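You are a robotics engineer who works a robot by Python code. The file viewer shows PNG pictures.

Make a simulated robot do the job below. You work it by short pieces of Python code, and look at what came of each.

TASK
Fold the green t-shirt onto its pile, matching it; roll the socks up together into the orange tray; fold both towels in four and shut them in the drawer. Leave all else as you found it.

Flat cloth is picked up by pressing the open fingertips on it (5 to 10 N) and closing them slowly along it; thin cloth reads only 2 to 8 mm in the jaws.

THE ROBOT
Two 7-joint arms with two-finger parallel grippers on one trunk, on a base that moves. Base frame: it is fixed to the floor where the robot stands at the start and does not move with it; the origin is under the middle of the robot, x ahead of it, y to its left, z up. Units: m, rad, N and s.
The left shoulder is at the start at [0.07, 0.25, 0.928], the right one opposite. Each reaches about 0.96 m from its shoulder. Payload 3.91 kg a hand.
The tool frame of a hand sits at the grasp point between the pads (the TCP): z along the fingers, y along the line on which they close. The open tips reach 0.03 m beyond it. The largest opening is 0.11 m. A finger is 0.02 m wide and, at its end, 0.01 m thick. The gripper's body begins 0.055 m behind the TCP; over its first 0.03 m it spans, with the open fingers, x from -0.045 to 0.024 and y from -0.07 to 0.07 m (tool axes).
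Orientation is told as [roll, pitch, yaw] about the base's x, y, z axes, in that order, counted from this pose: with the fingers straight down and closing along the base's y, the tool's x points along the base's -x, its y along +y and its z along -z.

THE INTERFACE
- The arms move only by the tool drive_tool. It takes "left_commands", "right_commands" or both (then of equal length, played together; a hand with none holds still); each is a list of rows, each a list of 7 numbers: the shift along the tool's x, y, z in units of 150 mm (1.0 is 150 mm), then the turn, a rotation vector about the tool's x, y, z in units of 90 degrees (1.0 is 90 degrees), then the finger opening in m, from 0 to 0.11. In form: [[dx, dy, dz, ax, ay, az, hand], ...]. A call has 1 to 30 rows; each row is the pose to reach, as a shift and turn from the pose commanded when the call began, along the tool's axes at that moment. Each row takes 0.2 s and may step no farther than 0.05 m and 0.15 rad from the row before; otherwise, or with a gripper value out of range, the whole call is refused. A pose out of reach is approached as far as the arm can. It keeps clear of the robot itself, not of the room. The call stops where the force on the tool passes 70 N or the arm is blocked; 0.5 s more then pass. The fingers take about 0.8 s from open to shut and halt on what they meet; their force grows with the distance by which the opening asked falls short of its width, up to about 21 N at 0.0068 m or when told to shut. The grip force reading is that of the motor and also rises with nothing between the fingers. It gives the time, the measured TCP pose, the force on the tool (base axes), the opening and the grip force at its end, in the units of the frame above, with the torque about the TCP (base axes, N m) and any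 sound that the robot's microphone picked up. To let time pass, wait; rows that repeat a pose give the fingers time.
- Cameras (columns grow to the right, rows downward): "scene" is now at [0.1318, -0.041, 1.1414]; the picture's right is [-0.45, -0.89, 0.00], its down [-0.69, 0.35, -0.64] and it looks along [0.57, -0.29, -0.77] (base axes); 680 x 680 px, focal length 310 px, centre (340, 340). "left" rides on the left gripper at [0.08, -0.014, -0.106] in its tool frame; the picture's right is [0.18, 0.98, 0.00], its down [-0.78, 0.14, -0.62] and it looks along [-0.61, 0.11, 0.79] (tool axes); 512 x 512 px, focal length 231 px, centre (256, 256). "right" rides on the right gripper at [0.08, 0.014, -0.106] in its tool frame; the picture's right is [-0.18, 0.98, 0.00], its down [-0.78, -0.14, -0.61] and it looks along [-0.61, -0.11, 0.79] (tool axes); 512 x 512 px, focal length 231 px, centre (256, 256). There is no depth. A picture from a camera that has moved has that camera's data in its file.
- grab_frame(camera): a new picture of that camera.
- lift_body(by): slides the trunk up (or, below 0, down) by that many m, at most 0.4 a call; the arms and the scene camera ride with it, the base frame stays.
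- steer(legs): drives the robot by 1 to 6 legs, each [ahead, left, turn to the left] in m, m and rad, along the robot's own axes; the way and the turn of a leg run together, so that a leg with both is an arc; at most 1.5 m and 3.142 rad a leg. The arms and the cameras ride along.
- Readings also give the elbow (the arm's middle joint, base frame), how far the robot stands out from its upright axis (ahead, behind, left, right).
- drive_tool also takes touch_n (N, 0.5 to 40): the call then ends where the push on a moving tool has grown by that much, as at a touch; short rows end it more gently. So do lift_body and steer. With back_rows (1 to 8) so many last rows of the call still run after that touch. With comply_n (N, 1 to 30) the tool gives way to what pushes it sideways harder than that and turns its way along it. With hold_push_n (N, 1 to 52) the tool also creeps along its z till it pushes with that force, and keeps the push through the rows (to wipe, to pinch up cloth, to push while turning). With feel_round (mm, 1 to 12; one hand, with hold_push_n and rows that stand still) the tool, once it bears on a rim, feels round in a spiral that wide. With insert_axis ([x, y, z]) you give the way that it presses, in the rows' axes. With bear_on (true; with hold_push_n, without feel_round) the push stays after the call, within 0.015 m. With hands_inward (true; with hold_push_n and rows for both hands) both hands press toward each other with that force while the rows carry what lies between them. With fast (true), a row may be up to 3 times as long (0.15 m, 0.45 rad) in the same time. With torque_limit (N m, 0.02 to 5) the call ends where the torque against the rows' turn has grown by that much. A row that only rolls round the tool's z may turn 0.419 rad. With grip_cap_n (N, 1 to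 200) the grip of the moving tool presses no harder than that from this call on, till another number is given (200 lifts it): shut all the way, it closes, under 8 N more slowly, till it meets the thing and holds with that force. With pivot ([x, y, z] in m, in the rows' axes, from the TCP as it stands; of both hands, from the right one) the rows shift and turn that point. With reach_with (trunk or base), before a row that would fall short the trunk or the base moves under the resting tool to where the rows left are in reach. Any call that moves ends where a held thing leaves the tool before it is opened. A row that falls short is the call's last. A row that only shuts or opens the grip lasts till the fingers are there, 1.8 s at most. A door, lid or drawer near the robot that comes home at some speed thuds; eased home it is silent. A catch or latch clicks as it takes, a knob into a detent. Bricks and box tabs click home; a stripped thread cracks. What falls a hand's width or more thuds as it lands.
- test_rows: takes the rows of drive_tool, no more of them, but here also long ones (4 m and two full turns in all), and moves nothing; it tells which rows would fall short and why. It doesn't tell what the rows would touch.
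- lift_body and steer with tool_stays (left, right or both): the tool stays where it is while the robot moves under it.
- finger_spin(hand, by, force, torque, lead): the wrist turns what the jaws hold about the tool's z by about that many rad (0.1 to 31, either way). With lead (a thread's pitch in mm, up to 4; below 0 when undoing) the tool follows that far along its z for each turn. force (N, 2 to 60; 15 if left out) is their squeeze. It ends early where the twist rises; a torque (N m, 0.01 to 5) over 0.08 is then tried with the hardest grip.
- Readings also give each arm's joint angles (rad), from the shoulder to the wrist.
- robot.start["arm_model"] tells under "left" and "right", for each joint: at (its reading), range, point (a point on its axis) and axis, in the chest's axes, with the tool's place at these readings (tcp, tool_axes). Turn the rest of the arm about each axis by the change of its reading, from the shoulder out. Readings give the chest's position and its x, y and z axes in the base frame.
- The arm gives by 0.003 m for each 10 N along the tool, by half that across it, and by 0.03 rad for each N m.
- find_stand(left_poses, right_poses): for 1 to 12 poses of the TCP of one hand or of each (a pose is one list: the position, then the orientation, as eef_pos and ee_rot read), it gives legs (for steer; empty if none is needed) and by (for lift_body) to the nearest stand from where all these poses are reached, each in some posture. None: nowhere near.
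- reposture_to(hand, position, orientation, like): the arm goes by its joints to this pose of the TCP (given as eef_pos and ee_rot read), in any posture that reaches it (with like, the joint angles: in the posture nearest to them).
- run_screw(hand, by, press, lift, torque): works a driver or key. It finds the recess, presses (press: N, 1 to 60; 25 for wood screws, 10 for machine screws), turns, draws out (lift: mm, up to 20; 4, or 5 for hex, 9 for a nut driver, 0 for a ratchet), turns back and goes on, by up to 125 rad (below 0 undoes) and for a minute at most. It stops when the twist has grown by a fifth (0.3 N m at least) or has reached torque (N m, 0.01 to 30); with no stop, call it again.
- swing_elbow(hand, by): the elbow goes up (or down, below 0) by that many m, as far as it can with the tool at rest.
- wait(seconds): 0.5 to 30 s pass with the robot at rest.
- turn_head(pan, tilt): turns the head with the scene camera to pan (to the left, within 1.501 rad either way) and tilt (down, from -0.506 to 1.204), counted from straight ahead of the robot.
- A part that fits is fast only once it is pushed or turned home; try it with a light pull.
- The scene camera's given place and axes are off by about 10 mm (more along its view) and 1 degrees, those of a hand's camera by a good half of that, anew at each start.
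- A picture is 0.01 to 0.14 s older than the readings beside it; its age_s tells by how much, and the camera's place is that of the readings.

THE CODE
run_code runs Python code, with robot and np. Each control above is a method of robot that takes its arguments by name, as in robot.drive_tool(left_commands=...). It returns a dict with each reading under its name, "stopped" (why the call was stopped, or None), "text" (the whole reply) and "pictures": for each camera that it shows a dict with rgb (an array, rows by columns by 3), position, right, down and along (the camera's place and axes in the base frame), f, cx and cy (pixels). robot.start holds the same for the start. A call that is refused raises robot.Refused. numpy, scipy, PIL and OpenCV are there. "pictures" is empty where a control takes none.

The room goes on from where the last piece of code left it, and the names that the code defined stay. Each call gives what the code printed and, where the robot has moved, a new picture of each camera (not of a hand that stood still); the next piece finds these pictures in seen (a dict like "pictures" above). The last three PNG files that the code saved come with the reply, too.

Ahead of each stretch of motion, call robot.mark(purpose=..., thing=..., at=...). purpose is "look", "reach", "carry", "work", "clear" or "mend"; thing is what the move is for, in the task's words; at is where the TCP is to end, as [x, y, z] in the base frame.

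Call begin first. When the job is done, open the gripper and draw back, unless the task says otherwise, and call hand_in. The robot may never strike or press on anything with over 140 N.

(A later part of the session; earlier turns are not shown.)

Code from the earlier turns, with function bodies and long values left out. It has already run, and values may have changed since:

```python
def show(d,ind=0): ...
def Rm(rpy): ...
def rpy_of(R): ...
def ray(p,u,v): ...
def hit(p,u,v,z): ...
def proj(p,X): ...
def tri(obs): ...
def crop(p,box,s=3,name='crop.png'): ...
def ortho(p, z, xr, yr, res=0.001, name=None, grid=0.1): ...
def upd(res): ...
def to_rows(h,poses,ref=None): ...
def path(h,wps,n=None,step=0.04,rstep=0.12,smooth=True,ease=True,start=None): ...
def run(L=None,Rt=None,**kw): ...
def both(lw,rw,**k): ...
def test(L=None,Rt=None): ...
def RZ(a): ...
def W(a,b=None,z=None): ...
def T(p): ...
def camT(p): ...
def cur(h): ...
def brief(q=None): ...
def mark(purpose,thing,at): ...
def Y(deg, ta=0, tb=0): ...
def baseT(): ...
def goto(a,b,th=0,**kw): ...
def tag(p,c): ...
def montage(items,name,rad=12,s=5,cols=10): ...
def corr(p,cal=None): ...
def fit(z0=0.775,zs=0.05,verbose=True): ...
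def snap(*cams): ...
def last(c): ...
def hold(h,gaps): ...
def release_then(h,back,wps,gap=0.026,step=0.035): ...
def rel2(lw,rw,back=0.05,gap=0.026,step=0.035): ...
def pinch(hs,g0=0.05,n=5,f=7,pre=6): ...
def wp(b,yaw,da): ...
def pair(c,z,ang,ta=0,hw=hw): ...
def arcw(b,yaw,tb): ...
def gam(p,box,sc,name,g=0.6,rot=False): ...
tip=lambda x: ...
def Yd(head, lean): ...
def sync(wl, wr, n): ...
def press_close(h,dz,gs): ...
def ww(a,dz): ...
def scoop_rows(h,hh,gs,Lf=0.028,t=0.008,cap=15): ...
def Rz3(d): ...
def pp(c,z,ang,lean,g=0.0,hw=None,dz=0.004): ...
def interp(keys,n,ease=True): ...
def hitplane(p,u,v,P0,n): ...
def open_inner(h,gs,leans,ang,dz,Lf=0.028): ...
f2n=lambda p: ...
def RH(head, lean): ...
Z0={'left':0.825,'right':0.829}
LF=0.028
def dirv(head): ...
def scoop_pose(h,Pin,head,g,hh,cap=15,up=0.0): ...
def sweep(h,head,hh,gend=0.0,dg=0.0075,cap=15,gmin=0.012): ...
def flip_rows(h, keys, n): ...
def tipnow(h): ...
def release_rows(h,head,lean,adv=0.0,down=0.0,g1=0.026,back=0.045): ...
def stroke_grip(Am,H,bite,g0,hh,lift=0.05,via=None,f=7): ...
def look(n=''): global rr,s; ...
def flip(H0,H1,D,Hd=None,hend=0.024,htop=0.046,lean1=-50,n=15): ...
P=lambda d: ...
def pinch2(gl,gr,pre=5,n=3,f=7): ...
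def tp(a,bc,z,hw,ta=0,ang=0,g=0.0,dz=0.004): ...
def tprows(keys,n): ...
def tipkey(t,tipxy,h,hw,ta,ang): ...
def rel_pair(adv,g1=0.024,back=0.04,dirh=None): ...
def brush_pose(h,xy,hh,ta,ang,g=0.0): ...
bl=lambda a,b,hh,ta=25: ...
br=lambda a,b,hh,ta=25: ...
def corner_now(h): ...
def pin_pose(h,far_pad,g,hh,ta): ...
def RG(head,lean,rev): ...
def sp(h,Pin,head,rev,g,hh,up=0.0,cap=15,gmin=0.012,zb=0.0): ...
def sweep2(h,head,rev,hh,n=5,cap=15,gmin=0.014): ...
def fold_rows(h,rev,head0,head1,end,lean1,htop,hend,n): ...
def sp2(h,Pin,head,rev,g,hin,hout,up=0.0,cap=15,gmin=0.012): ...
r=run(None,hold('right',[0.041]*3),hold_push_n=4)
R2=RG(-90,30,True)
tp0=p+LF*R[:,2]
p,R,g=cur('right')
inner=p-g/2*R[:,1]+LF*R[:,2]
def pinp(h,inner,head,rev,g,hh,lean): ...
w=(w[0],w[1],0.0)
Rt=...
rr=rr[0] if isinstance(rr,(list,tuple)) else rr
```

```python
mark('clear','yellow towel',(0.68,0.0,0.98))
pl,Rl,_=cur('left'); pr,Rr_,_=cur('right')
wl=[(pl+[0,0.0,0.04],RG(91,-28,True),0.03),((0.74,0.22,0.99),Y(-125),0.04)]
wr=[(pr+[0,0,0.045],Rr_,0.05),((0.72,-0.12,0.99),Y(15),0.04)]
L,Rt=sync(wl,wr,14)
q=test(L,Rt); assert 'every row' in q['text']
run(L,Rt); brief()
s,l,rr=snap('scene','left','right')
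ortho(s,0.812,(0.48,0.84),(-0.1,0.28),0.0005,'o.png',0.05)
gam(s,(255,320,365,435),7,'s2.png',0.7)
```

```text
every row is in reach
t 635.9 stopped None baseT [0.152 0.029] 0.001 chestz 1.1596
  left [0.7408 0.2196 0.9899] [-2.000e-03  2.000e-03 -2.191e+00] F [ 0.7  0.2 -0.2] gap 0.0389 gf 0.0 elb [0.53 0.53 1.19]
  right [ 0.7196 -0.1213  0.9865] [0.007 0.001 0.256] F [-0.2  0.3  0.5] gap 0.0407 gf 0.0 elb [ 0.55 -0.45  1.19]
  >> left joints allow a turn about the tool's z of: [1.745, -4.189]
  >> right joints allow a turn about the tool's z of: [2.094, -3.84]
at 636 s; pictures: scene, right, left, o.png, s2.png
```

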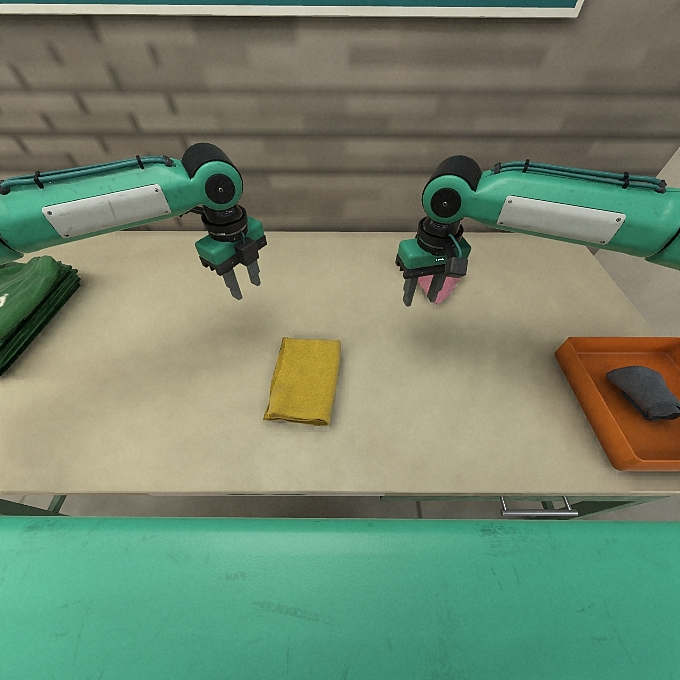

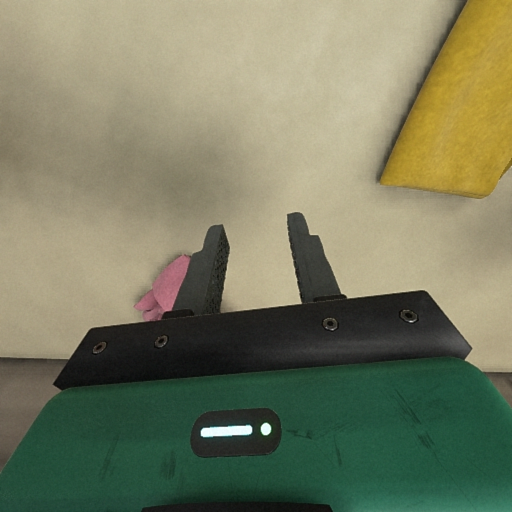

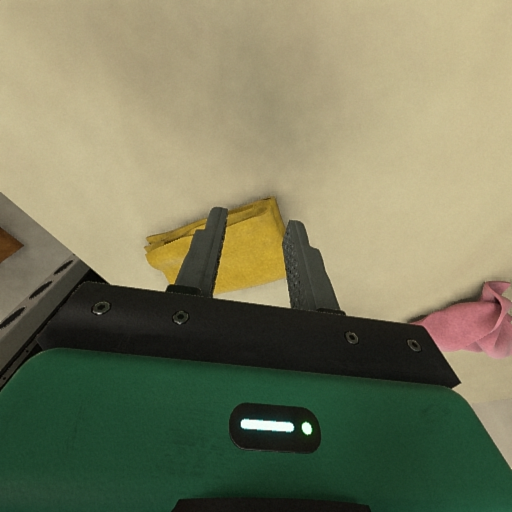

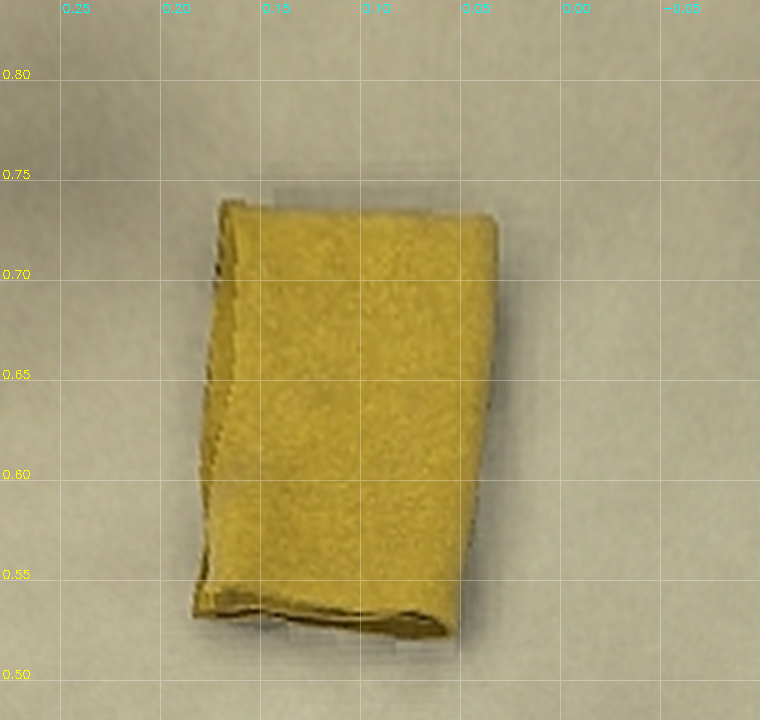

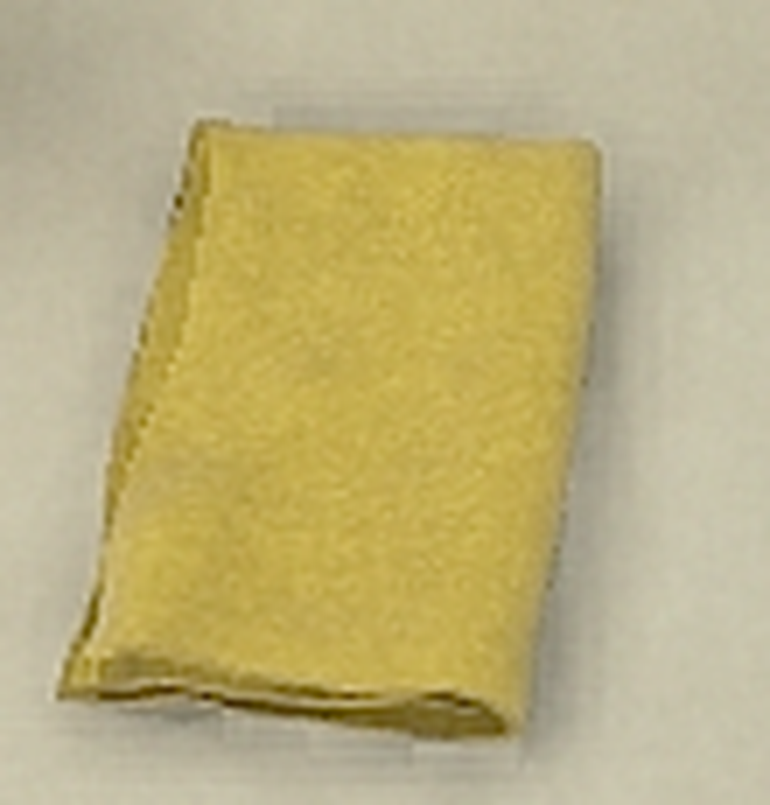

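```python
mark('reach','pink towel',(0.88,-0.22,0.95))
goto(0.21,-0.20,0.0); brief()
s,l,rr=snap('scene','left','right')
u,v=proj(s,np.array([0.99,-0.23,0.82]))[:2]; print(u,v)
gam(s,(int(u)-55,int(v)-50,int(u)+55,int(v)+50),9,'s2.png',0.9)
```

```text
t 637.8 stopped None baseT [ 0.212 -0.203] 0.013 chestz 1.1595
  left [ 0.7986 -0.0074  0.9902] [ 0.     0.    -2.177] F [0.5 0.1 0.1] gap 0.0389 gf 0.2 elb [0.59 0.3  1.19]
  right [ 0.7795 -0.3476  0.9873] [0.005 0.    0.263] F [0.  0.5 0.6] gap 0.0407 gf 0.1 elb [ 0.61 -0.68  1.19]
354.1979693422121 281.59344558765144
at 638 s; pictures: scene, right, left, s2.png
```

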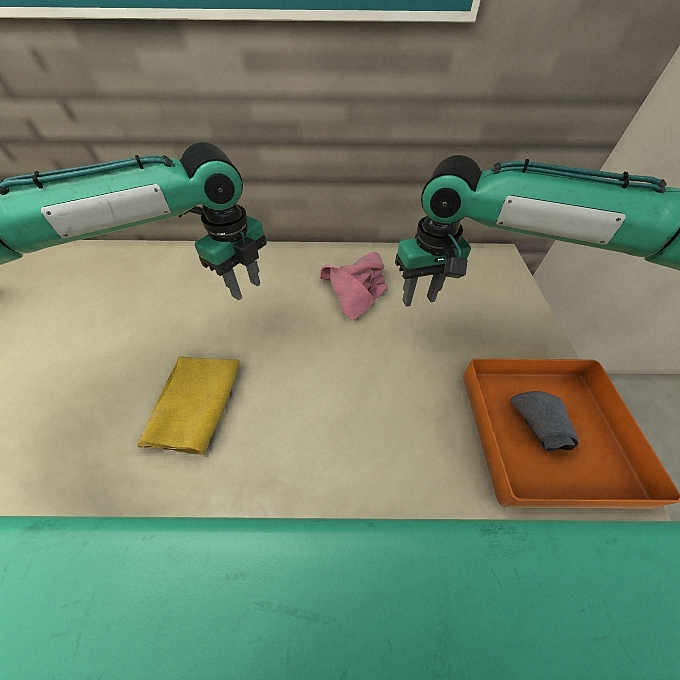

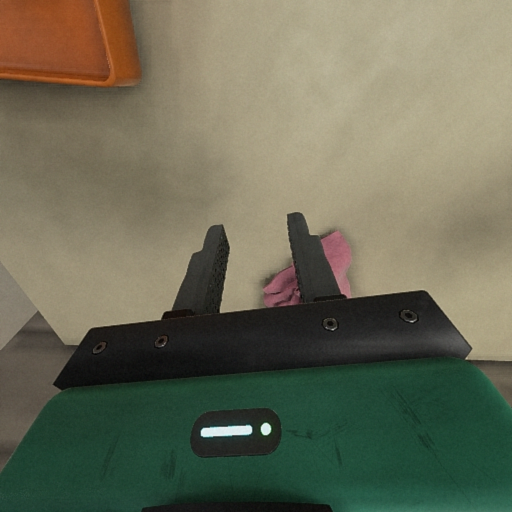

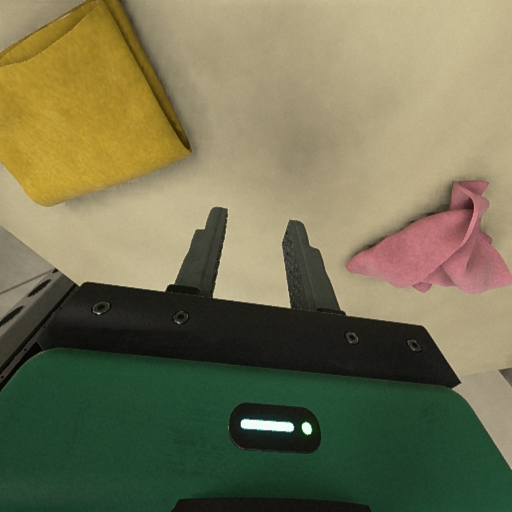

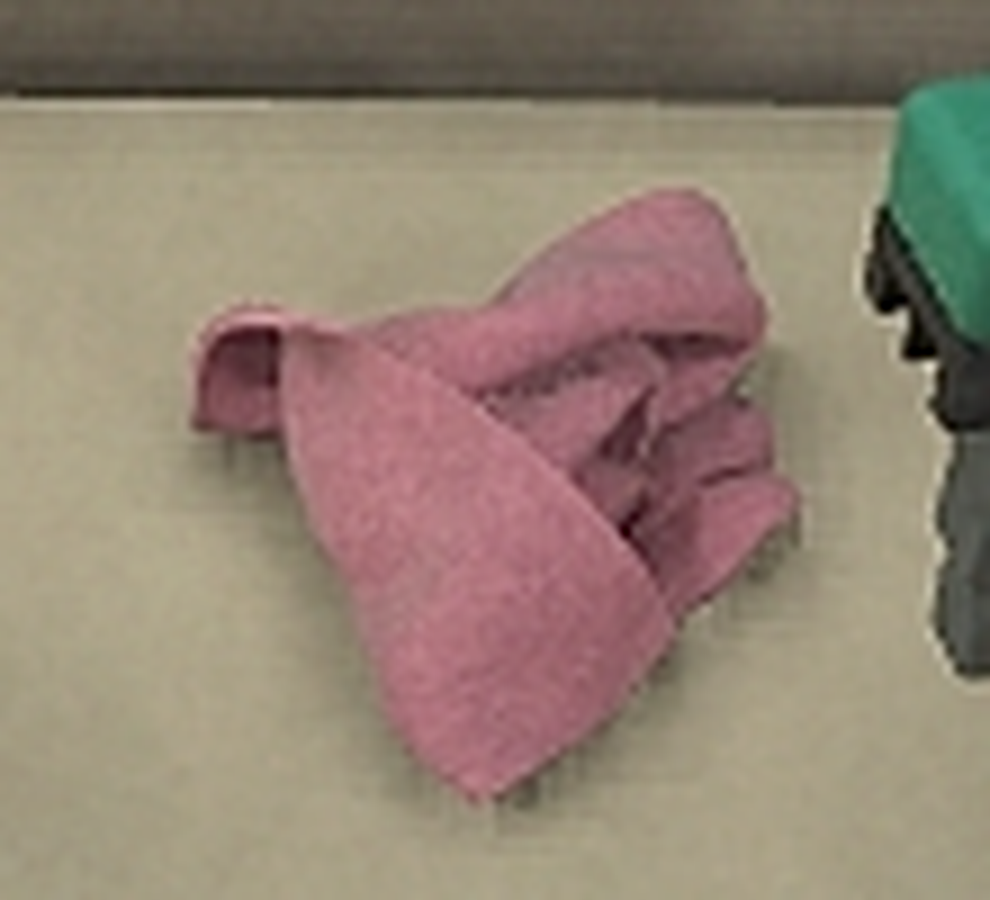

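```python
mark('reach','pink towel',(0.97,-0.21,0.97))
wl=[((0.975,-0.105,0.965),Y(-90,10,0),0.04)]
wr=[((0.975,-0.295,0.975),Y(90,10,0),0.04)]
L,Rt=sync(wl,wr,13)
q=test(L,Rt); assert 'every row' in q['text']
run(L,Rt); brief()
s,l,rr=snap('scene','left','right')
gam(l,(130,110,400,330),4,'l2.png',0.8,True)
gam(rr,(110,90,380,330),4,'r2.png',0.8,True)
```

```text
every row is in reach
t 641.4 stopped None baseT [ 0.212 -0.203] 0.013 chestz 1.1599
  left [ 0.9748 -0.106   0.9647] [ 0.175  0.003 -1.572] F [ 1.4 -0.1  0.2] gap 0.0389 gf 0.0 elb [0.67 0.15 1.17]
  right [ 0.9753 -0.2965  0.9741] [-0.174  0.     1.57 ] F [-0.3  0.3  0.3] gap 0.0407 gf 0.1 elb [ 0.67 -0.55  1.18]
  >> left joints allow a turn about the tool's z of: [2.094, -3.665]
  >> right joints allow a turn about the tool's z of: [3.665, -2.094]
at 641 s; pictures: scene, right, left, l2.png, r2.png
```

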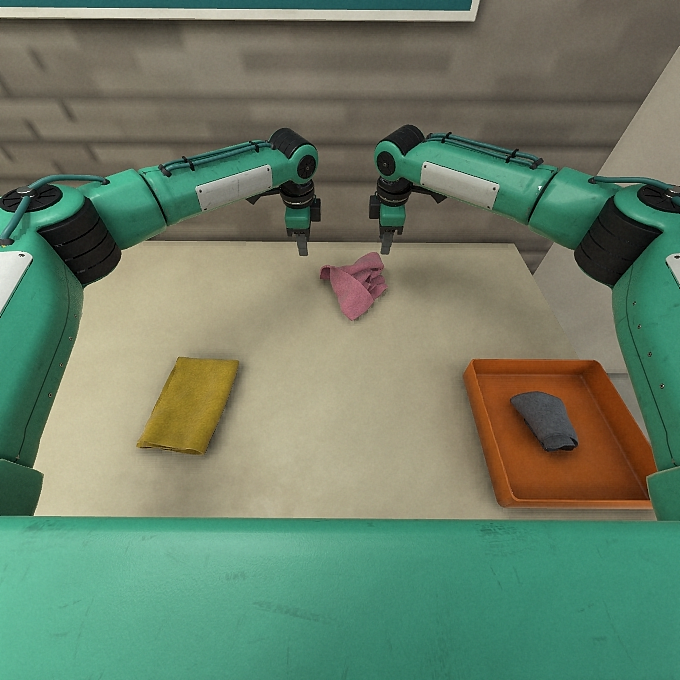

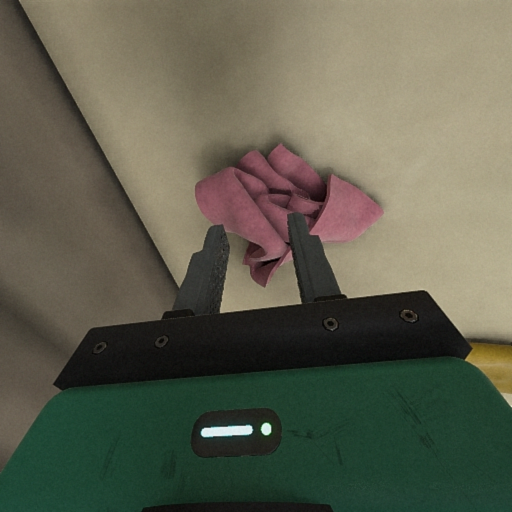

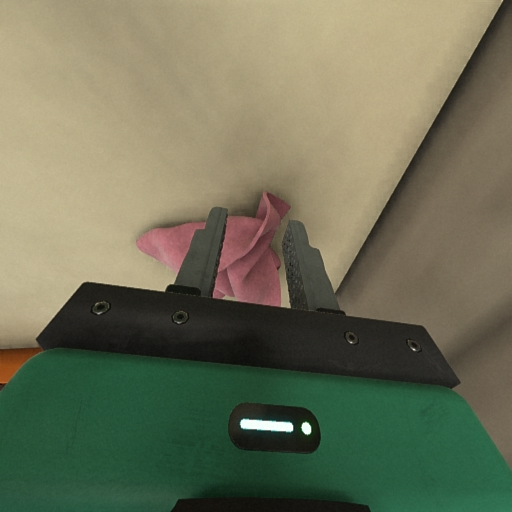

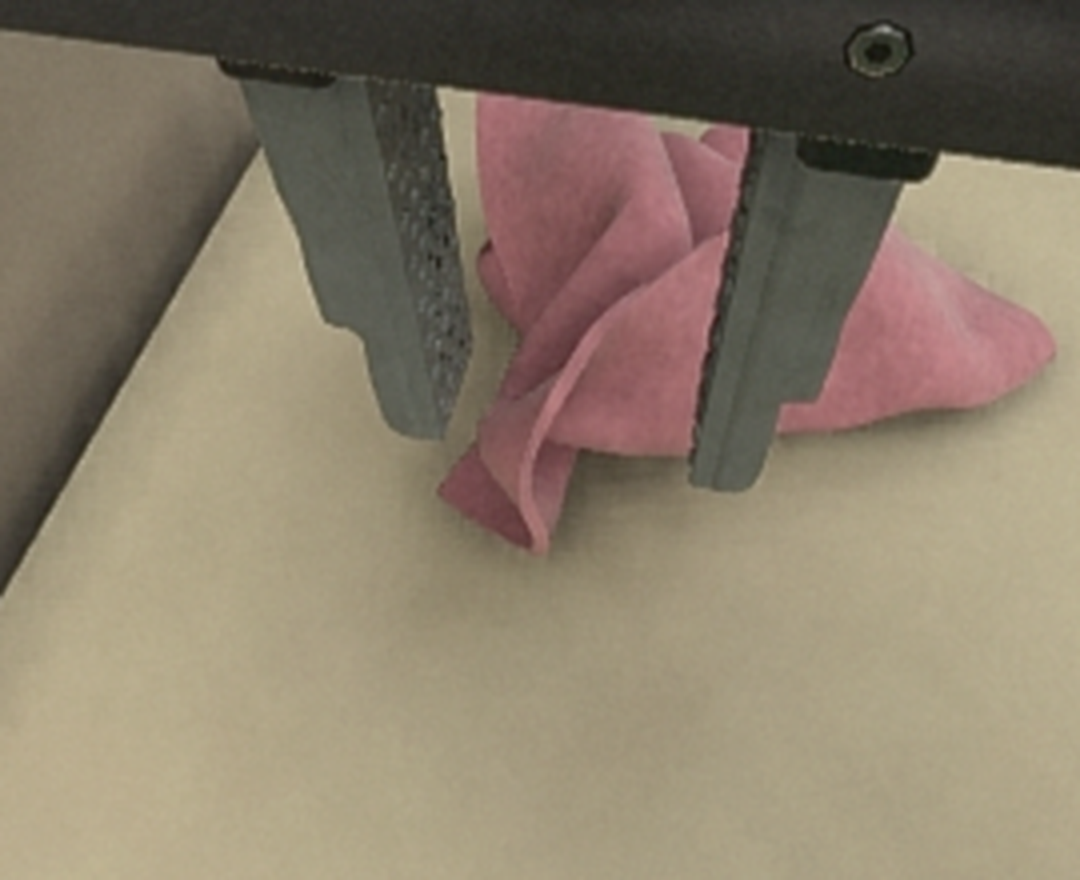

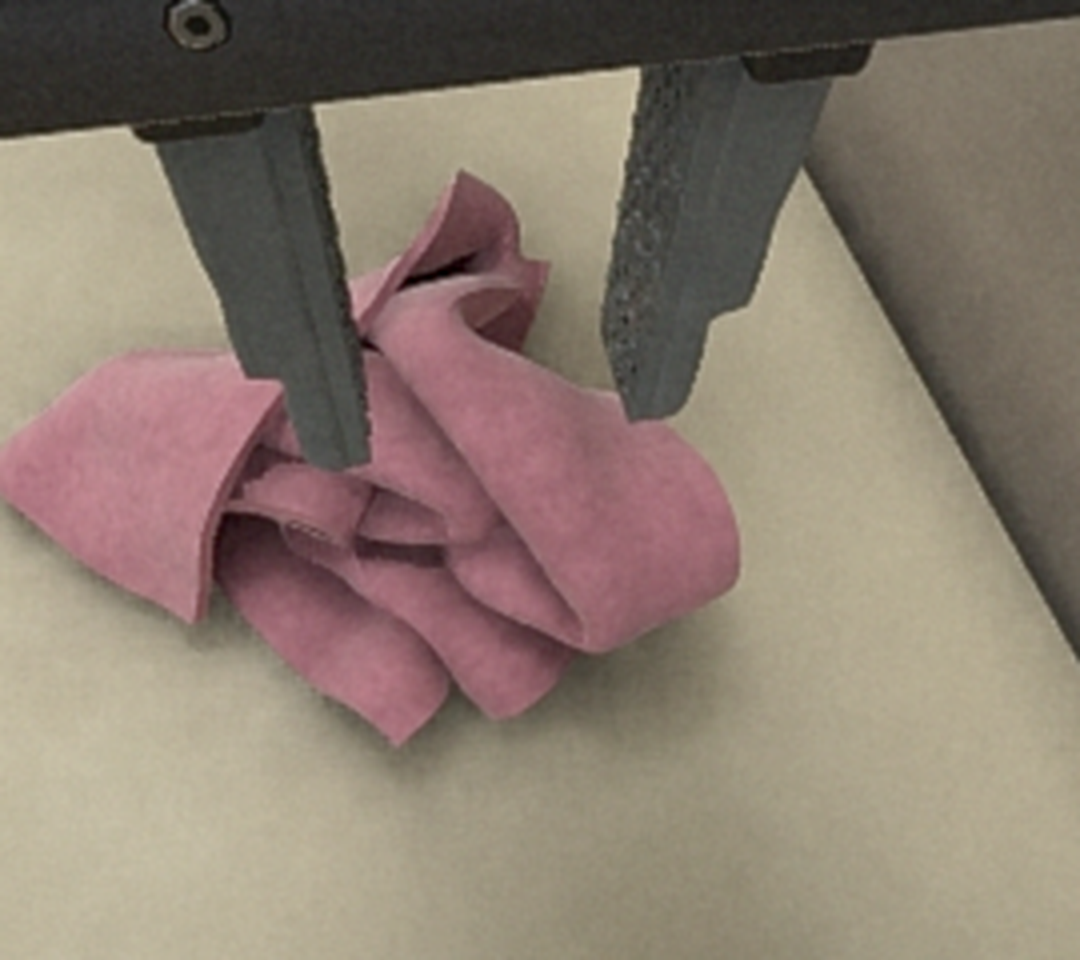

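```python
def T3(obs):
    X,res=tri(obs); return np.round(X,4),[np.round(r_,1) for r_ in res]
print('A',T3([(l,290,207.5),(rr,243,264.25)]))
print('loop tip',T3([(l,265,191.75),(rr,264.5,287)]))
print('hem fold',T3([(rr,330.75,175),(s,374,300)]))
print('near tip',T3([(rr,383,212),(l,136,243),(s,352.5,320)]))
print('right tip',T3([(rr,280,144),(s,387.5,286)]))
for nm,(u,v) in [('loop a',(400-530/4,330-470/4)),('loop b',(400-560/4,330-395/4)),('hem c',(400-610/4,330-315/4)),('hem d',(400-720/4,330-237/4))]:
    for z in (0.83,0.845,0.86):
        X=hit(l,u,v,z); print(nm,np.round(X,3),'-> r zoom',np.round((np.array([380,330])-np.array(proj(rr,X)[:2]))*4),' head zoom',np.round((np.array(proj(s,X)[:2])-[299,231])*9))
ortho(rr,0.82,(0.84,1.16),(-0.36,-0.08),0.0003,'or.png',0.02)
ortho(l,0.82,(0.84,1.16),(-0.36,-0.08),0.0003,'ol.png',0.02)
```

```text
A (array([ 1.0565, -0.1526,  0.8086]), [array([-1. , -0.3]), array([-0.8,  0.3])])
loop tip (array([ 1.0174, -0.1264,  0.8312]), [array([3.3, 0.8]), array([ 2.4, -0.5])])
hem fold (array([ 0.9253, -0.2826,  0.8151]), [array([ 0., -0.]), array([-0., -0.])])
near tip (array([ 0.8646, -0.226 ,  0.8035]), [array([-0.8,  0. ]), array([-0.8,  0. ]), array([ 0., -0.])])
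right tip (array([ 0.9756, -0.3218,  0.8189]), [array([-0.1,  0.1]), array([0., 0.])])
loop a [ 1.022 -0.152  0.83 ] -> r zoom [476. 224.]  head zoom [239. 358.]
loop a [ 1.017 -0.144  0.845] -> r zoom [465. 180.]  head zoom [211. 329.]
loop a [ 1.012 -0.136  0.86 ] -> r zoom [454. 133.]  head zoom [182. 300.]
loop b [ 1.019 -0.179  0.83 ] -> r zoom [478. 280.]  head zoom [326. 367.]
loop b [ 1.014 -0.169  0.845] -> r zoom [466. 231.]  head zoom [293. 338.]
loop b [ 1.009 -0.16   0.86 ] -> r zoom [455. 180.]  head zoom [260. 308.]
hem c [ 1.008 -0.211  0.83 ] -> r zoom [463. 357.]  head zoom [431. 391.]
hem c [ 1.004 -0.2    0.845] -> r zoom [451. 302.]  head zoom [394. 361.]
hem c [ 1.    -0.188  0.86 ] -> r zoom [439. 244.]  head zoom [355. 329.]
hem d [ 0.975 -0.247  0.83 ] -> r zoom [372. 464.]  head zoom [553. 466.]
hem d [ 0.973 -0.234  0.845] -> r zoom [364. 396.]  head zoom [509. 431.]
hem d [ 0.971 -0.22   0.86 ] -> r zoom [356. 328.]  head zoom [463. 395.]
at 641 s; pictures: or.png, ol.png
```

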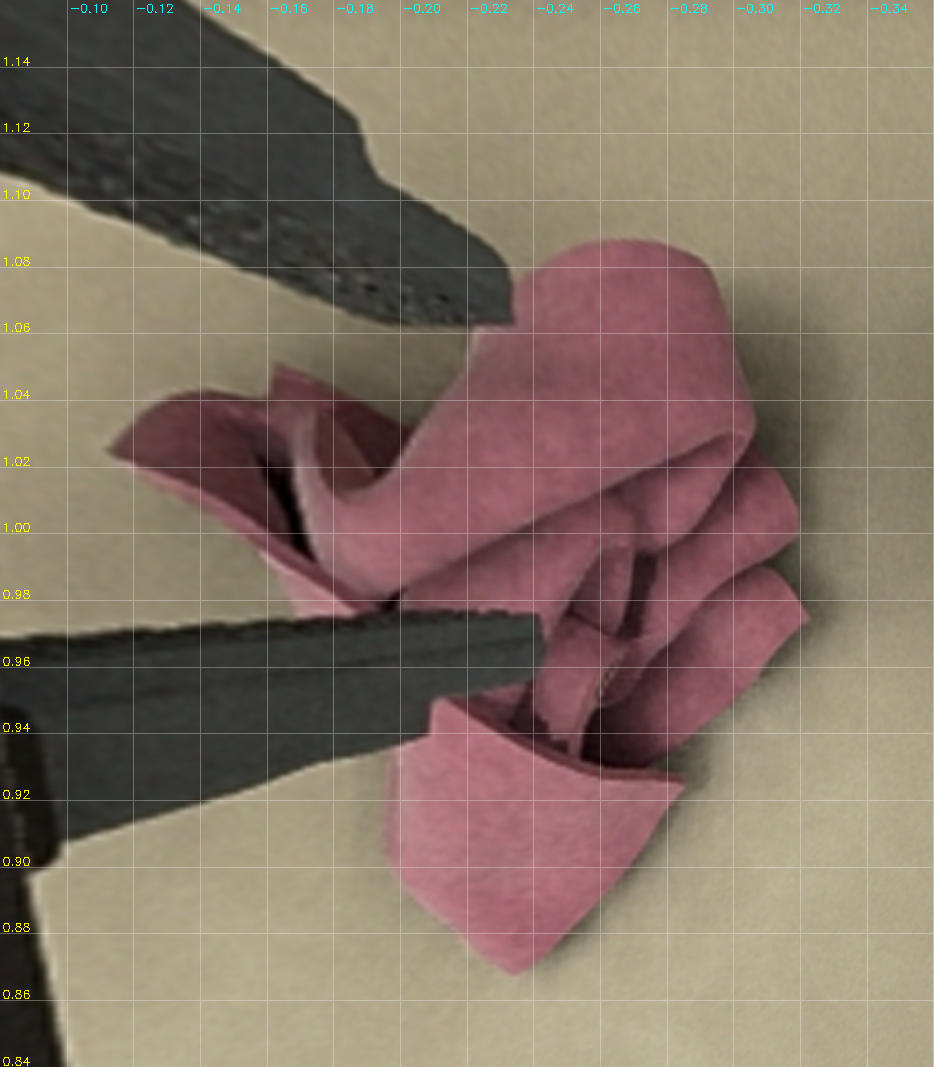

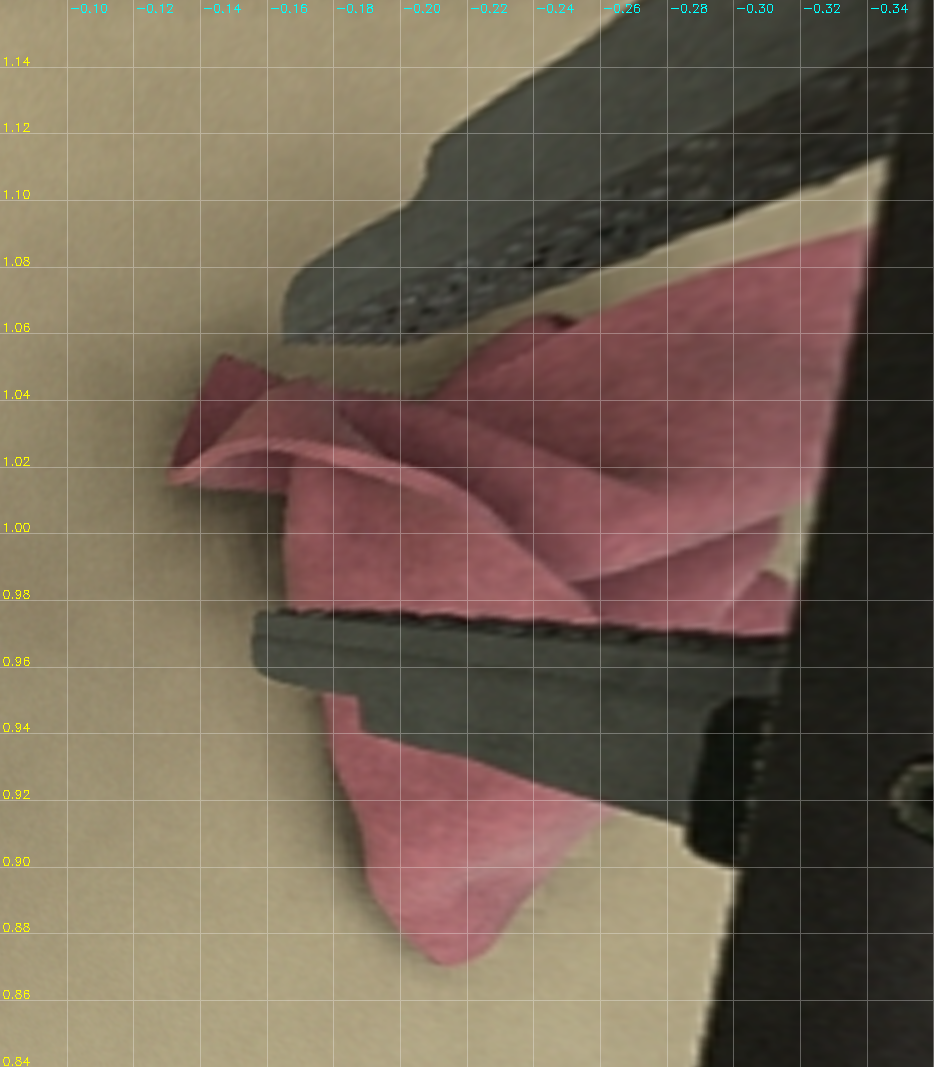

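```python
mark('reach','pink towel, left corner',(1.045,-0.15,0.835))
goto(0.222,-0.235,-0.22,tool_stays='both'); brief()
wA=sp('left',(1.031,-0.143),145,True,0.046,0.004,up=0.055)
L=path('left',[wA],step=0.03)
Rt=path('right',[((0.86,-0.36,0.975),Y(75,5,0),0.04)],n=len(L))
q=test(L,Rt); assert 'every row' in q['text']
run(L,Rt); brief()
s,l2,rr=snap('scene','left','right')
gam(l2,(130,110,400,330),4,'l2.png',0.7,True)
print(np.round((np.array([400,330])-np.array(proj(l2,np.array([1.0565,-0.1526,0.8086]))[:2]))*4))
ortho(l2,0.808,(0.96,1.12),(-0.24,-0.08),0.0002,'ol.png',0.02)
```

```text
t 644.0 stopped None baseT [ 0.221 -0.237] -0.226 chestz 1.1623
  left [ 0.9751 -0.1031  0.9648] [ 0.176 -0.002 -1.568] F [ 0.7 -0.2  0.2] gap 0.0389 gf 0.1 elb [0.7  0.18 1.17]
  right [ 0.9765 -0.2941  0.9743] [-0.169  0.     1.569] F [-0.5  0.5  0.7] gap 0.0407 gf 0.1 elb [ 0.63 -0.51  1.17]
every row is in reach
t 646.4 stopped None baseT [ 0.221 -0.237] -0.226 chestz 1.1604
  left [ 1.0515 -0.1587  0.8827] [-0.074  0.    -2.18 ] F [ 0.9 -0.1  0.1] gap 0.0446 gf 0.1 elb [0.74 0.02 1.12]
  right [ 0.8592 -0.3615  0.9748] [-0.082 -0.019  1.308] F [0.4 0.6 0.1] gap 0.0407 gf 0.0 elb [ 0.6  -0.65  1.18]
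  >> left joints allow a turn about the tool's z of: [1.396, -4.538]
  >> right joints allow a turn about the tool's z of: [3.316, -2.618]
[544. 569.]
at 646 s; pictures: scene, right, left, l2.png, ol.png
```

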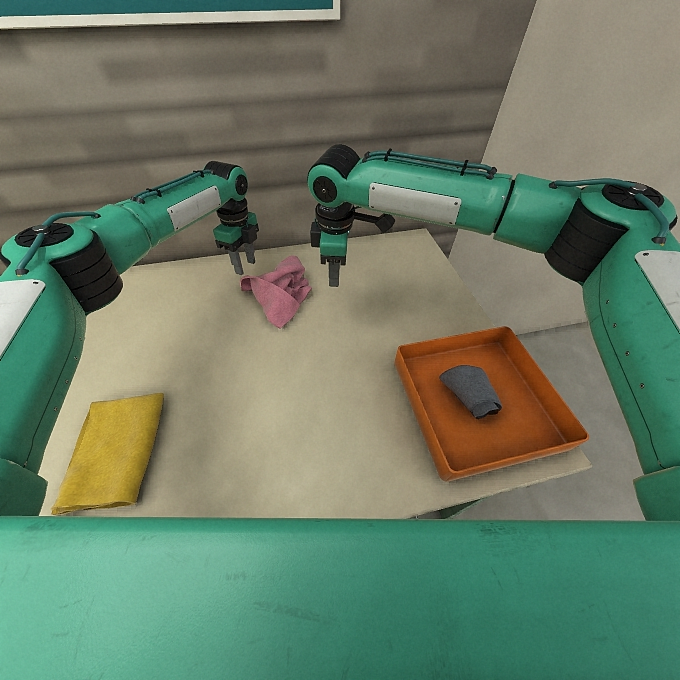

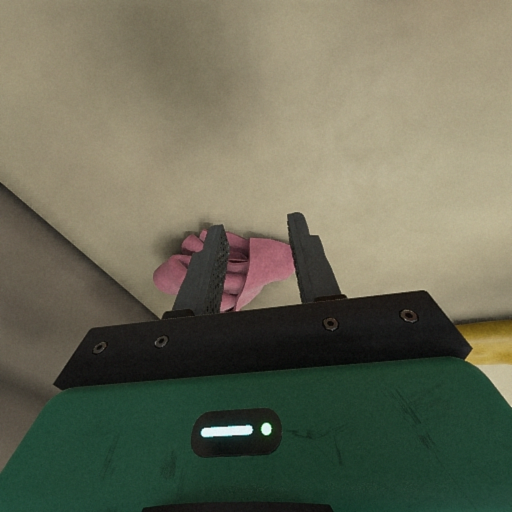

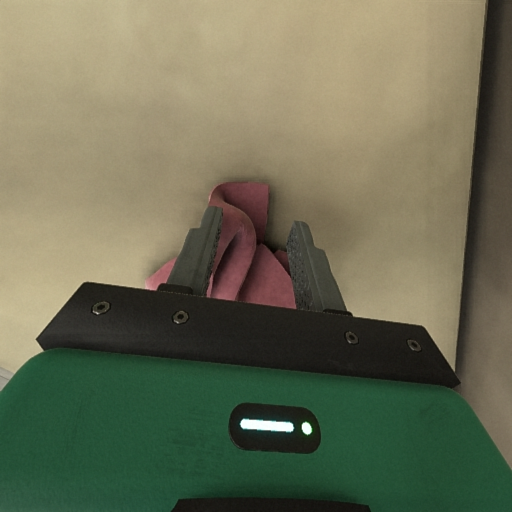

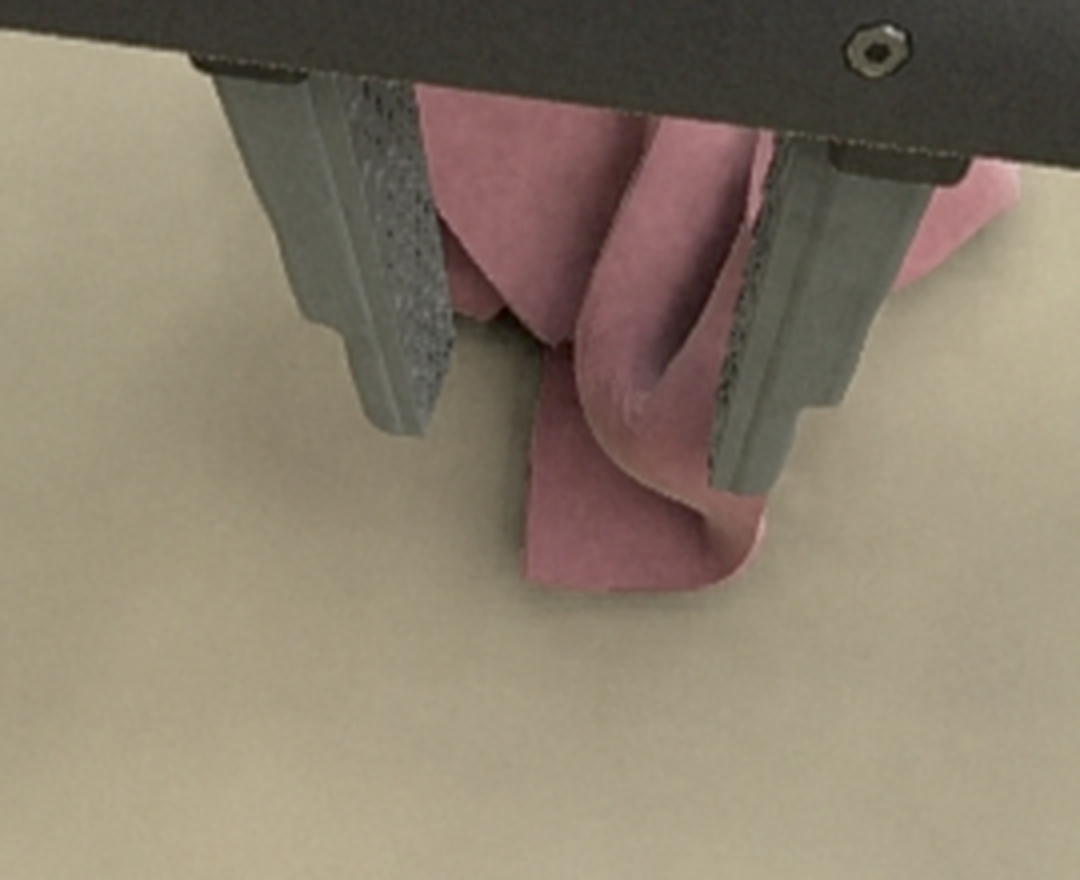

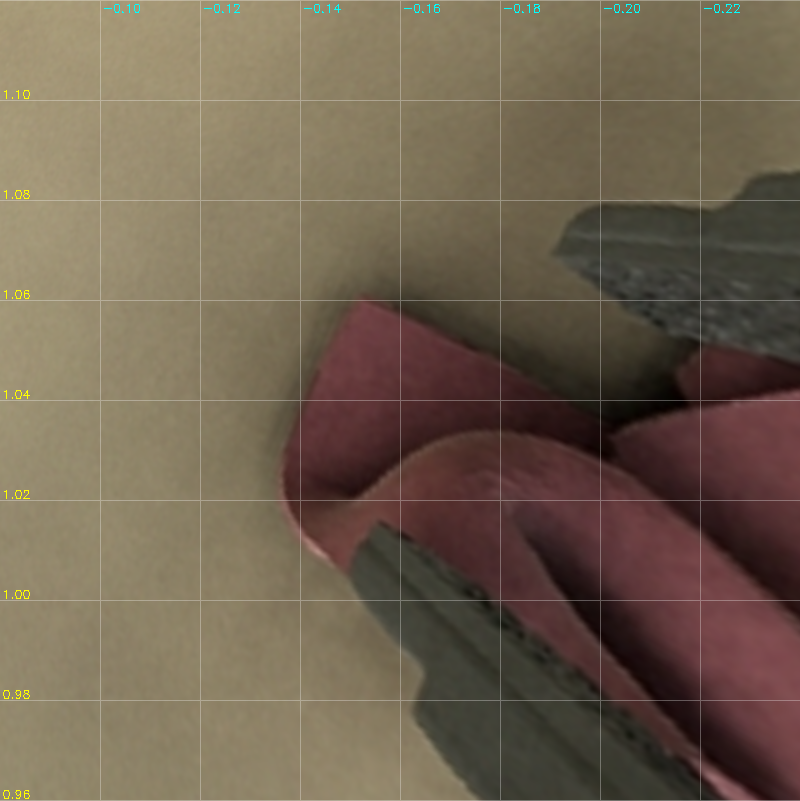

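```python
wA=sp('left',(1.031,-0.149),153,True,0.042,0.0035,up=0.004)
L=path('left',[(wA[0]+[0.020,0.012,0.035],wA[1],0.042),(wA[0]+[0.012,0.008,0.012],wA[1],0.042),wA],step=0.02)
q=test(L,None); assert 'every row' in q['text']
run(L,None)
r=run(hold('left',[0.042]*4),None,hold_push_n=6); brief(); print(r['left_ft_torque'])
def snap1(c):
    x=snap(c); return x[0] if isinstance(x,(list,tuple)) else x
l=snap1('left'); gam(l,(150,110,380,320),4,'l2.png',0.7,True)
```

```text
every row is in reach
t 648.8 stopped None baseT [ 0.221 -0.237] -0.226 chestz 1.1625
  left [ 1.0515 -0.1592  0.8272] [-6.500e-02 -2.000e-03 -2.043e+00] F [ 0.3 -0.2  7.7] gap 0.0418 gf 0.0 elb [0.74 0.01 1.1 ]
  right [ 0.8591 -0.361   0.9759] [-0.084 -0.021  1.308] F [0.1 0.7 0. ] gap 0.0407 gf 0.0 elb [ 0.6  -0.65  1.18]
  >> left joints allow a turn about the tool's z of: [1.396, -4.538]
[0.08, 0.09, -0.04]
at 649 s; pictures: scene, left, l2.png
```

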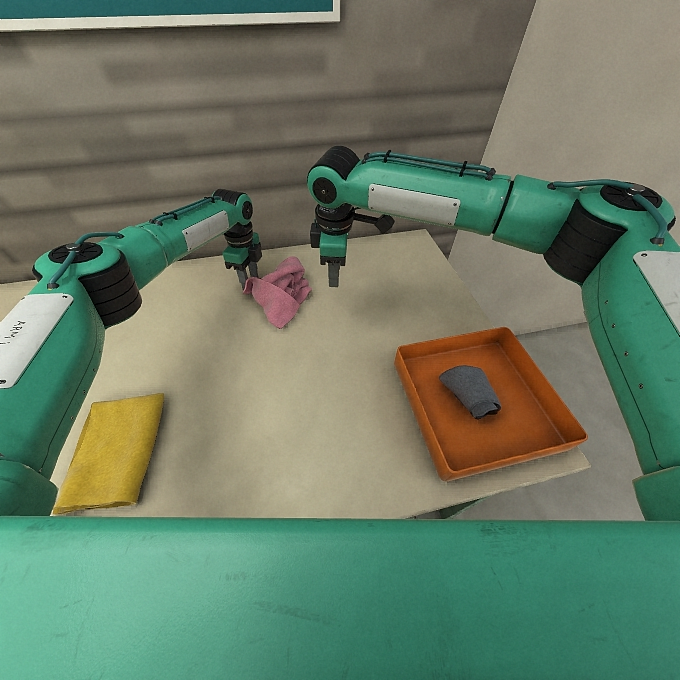

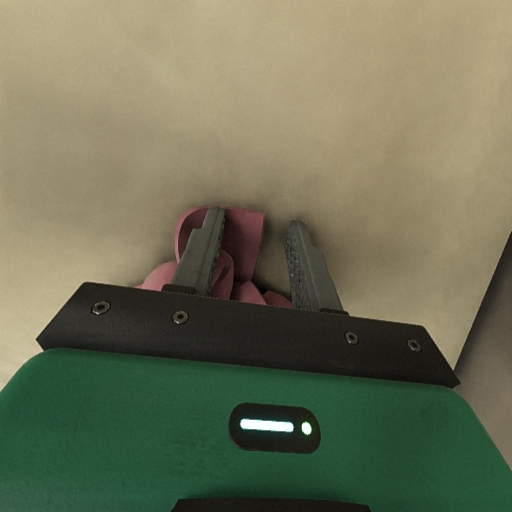

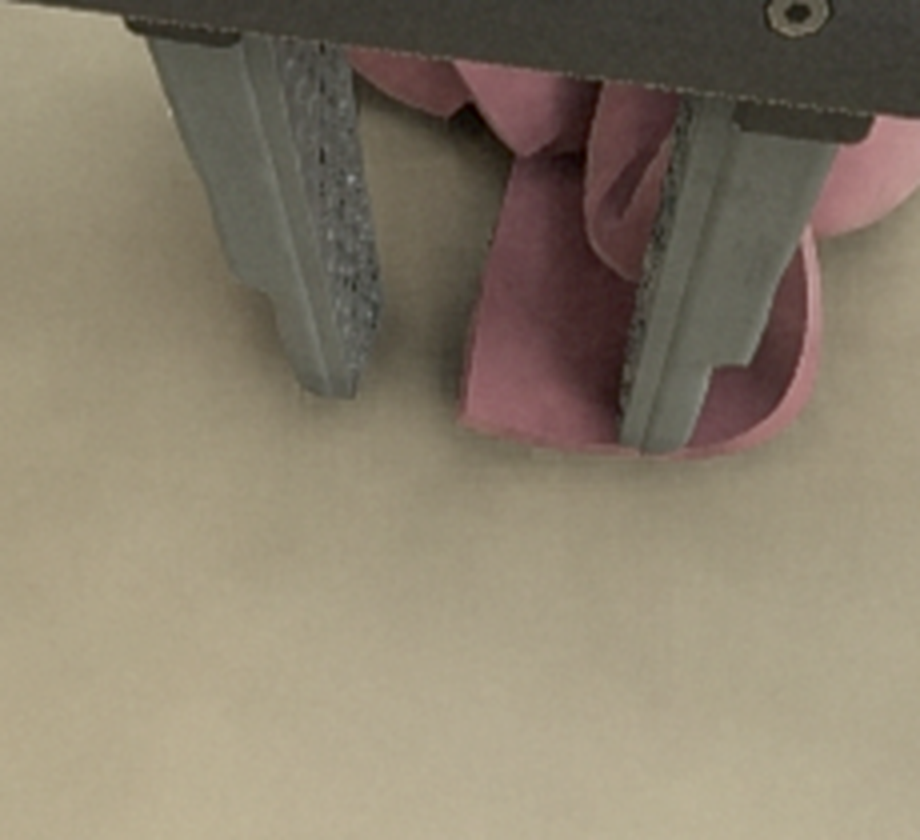

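```python
run(sweep2('left',153,True,0.0035,n=4,cap=12)[:-1],None); brief()
l=snap1('left'); gam(l,(150,110,380,320),4,'l1.png',0.7,True)
mark('work','pink towel, lift and spread',(0.85,-0.08,1.0))
p,R,g=cur('left')
L=path('left',[(p+[-0.015,0.012,0.05],R,0.0),((0.93,-0.08,0.96),Y(-115),0.0),((0.84,-0.06,0.99),Y(-110),0.0)],step=0.03)
q=test(L,None); assert 'every row' in q['text']
run(L,None); brief()
s,l,rr=snap('scene','left','right')
gam(s,(150,200,350,380),5,'s2.png',0.9)
gam(rr,(110,90,380,330),4,'r2.png',0.8,True)
```

```text
t 654.7 stopped None baseT [ 0.221 -0.237] -0.226 chestz 1.1624
  left [ 1.0412 -0.154   0.8275] [-1.600e-01 -1.000e-03 -2.043e+00] F [1.7 1.1 6.3] gap 0.0043 gf 7.0 elb [ 0.74 -0.    1.1 ]
  right [ 0.8593 -0.361   0.9758] [-0.082 -0.019  1.308] F [-0.1  0.7  0.1] gap 0.0407 gf 0.1 elb [ 0.6  -0.65  1.18]
  >> left joints allow a turn about the tool's z of: [1.396, -4.538]
every row is in reach
t 657.5 stopped None baseT [ 0.221 -0.237] -0.226 chestz 1.1596
  left [ 0.8394 -0.0602  0.9884] [-0.002  0.004 -1.919] F [ 0.6 -0.1  0.1] gap 0.004 gf 5.8 elb [0.65 0.26 1.18]
  right [ 0.8598 -0.3606  0.9756] [-0.082 -0.019  1.308] F [-0.1  0.8  0.4] gap 0.0407 gf 0.0 elb [ 0.6  -0.65  1.18]
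  >> left joints allow a turn about the tool's z of: [2.094, -3.84]
at 658 s; pictures: scene, left, l1.png, s2.png, r2.png
```

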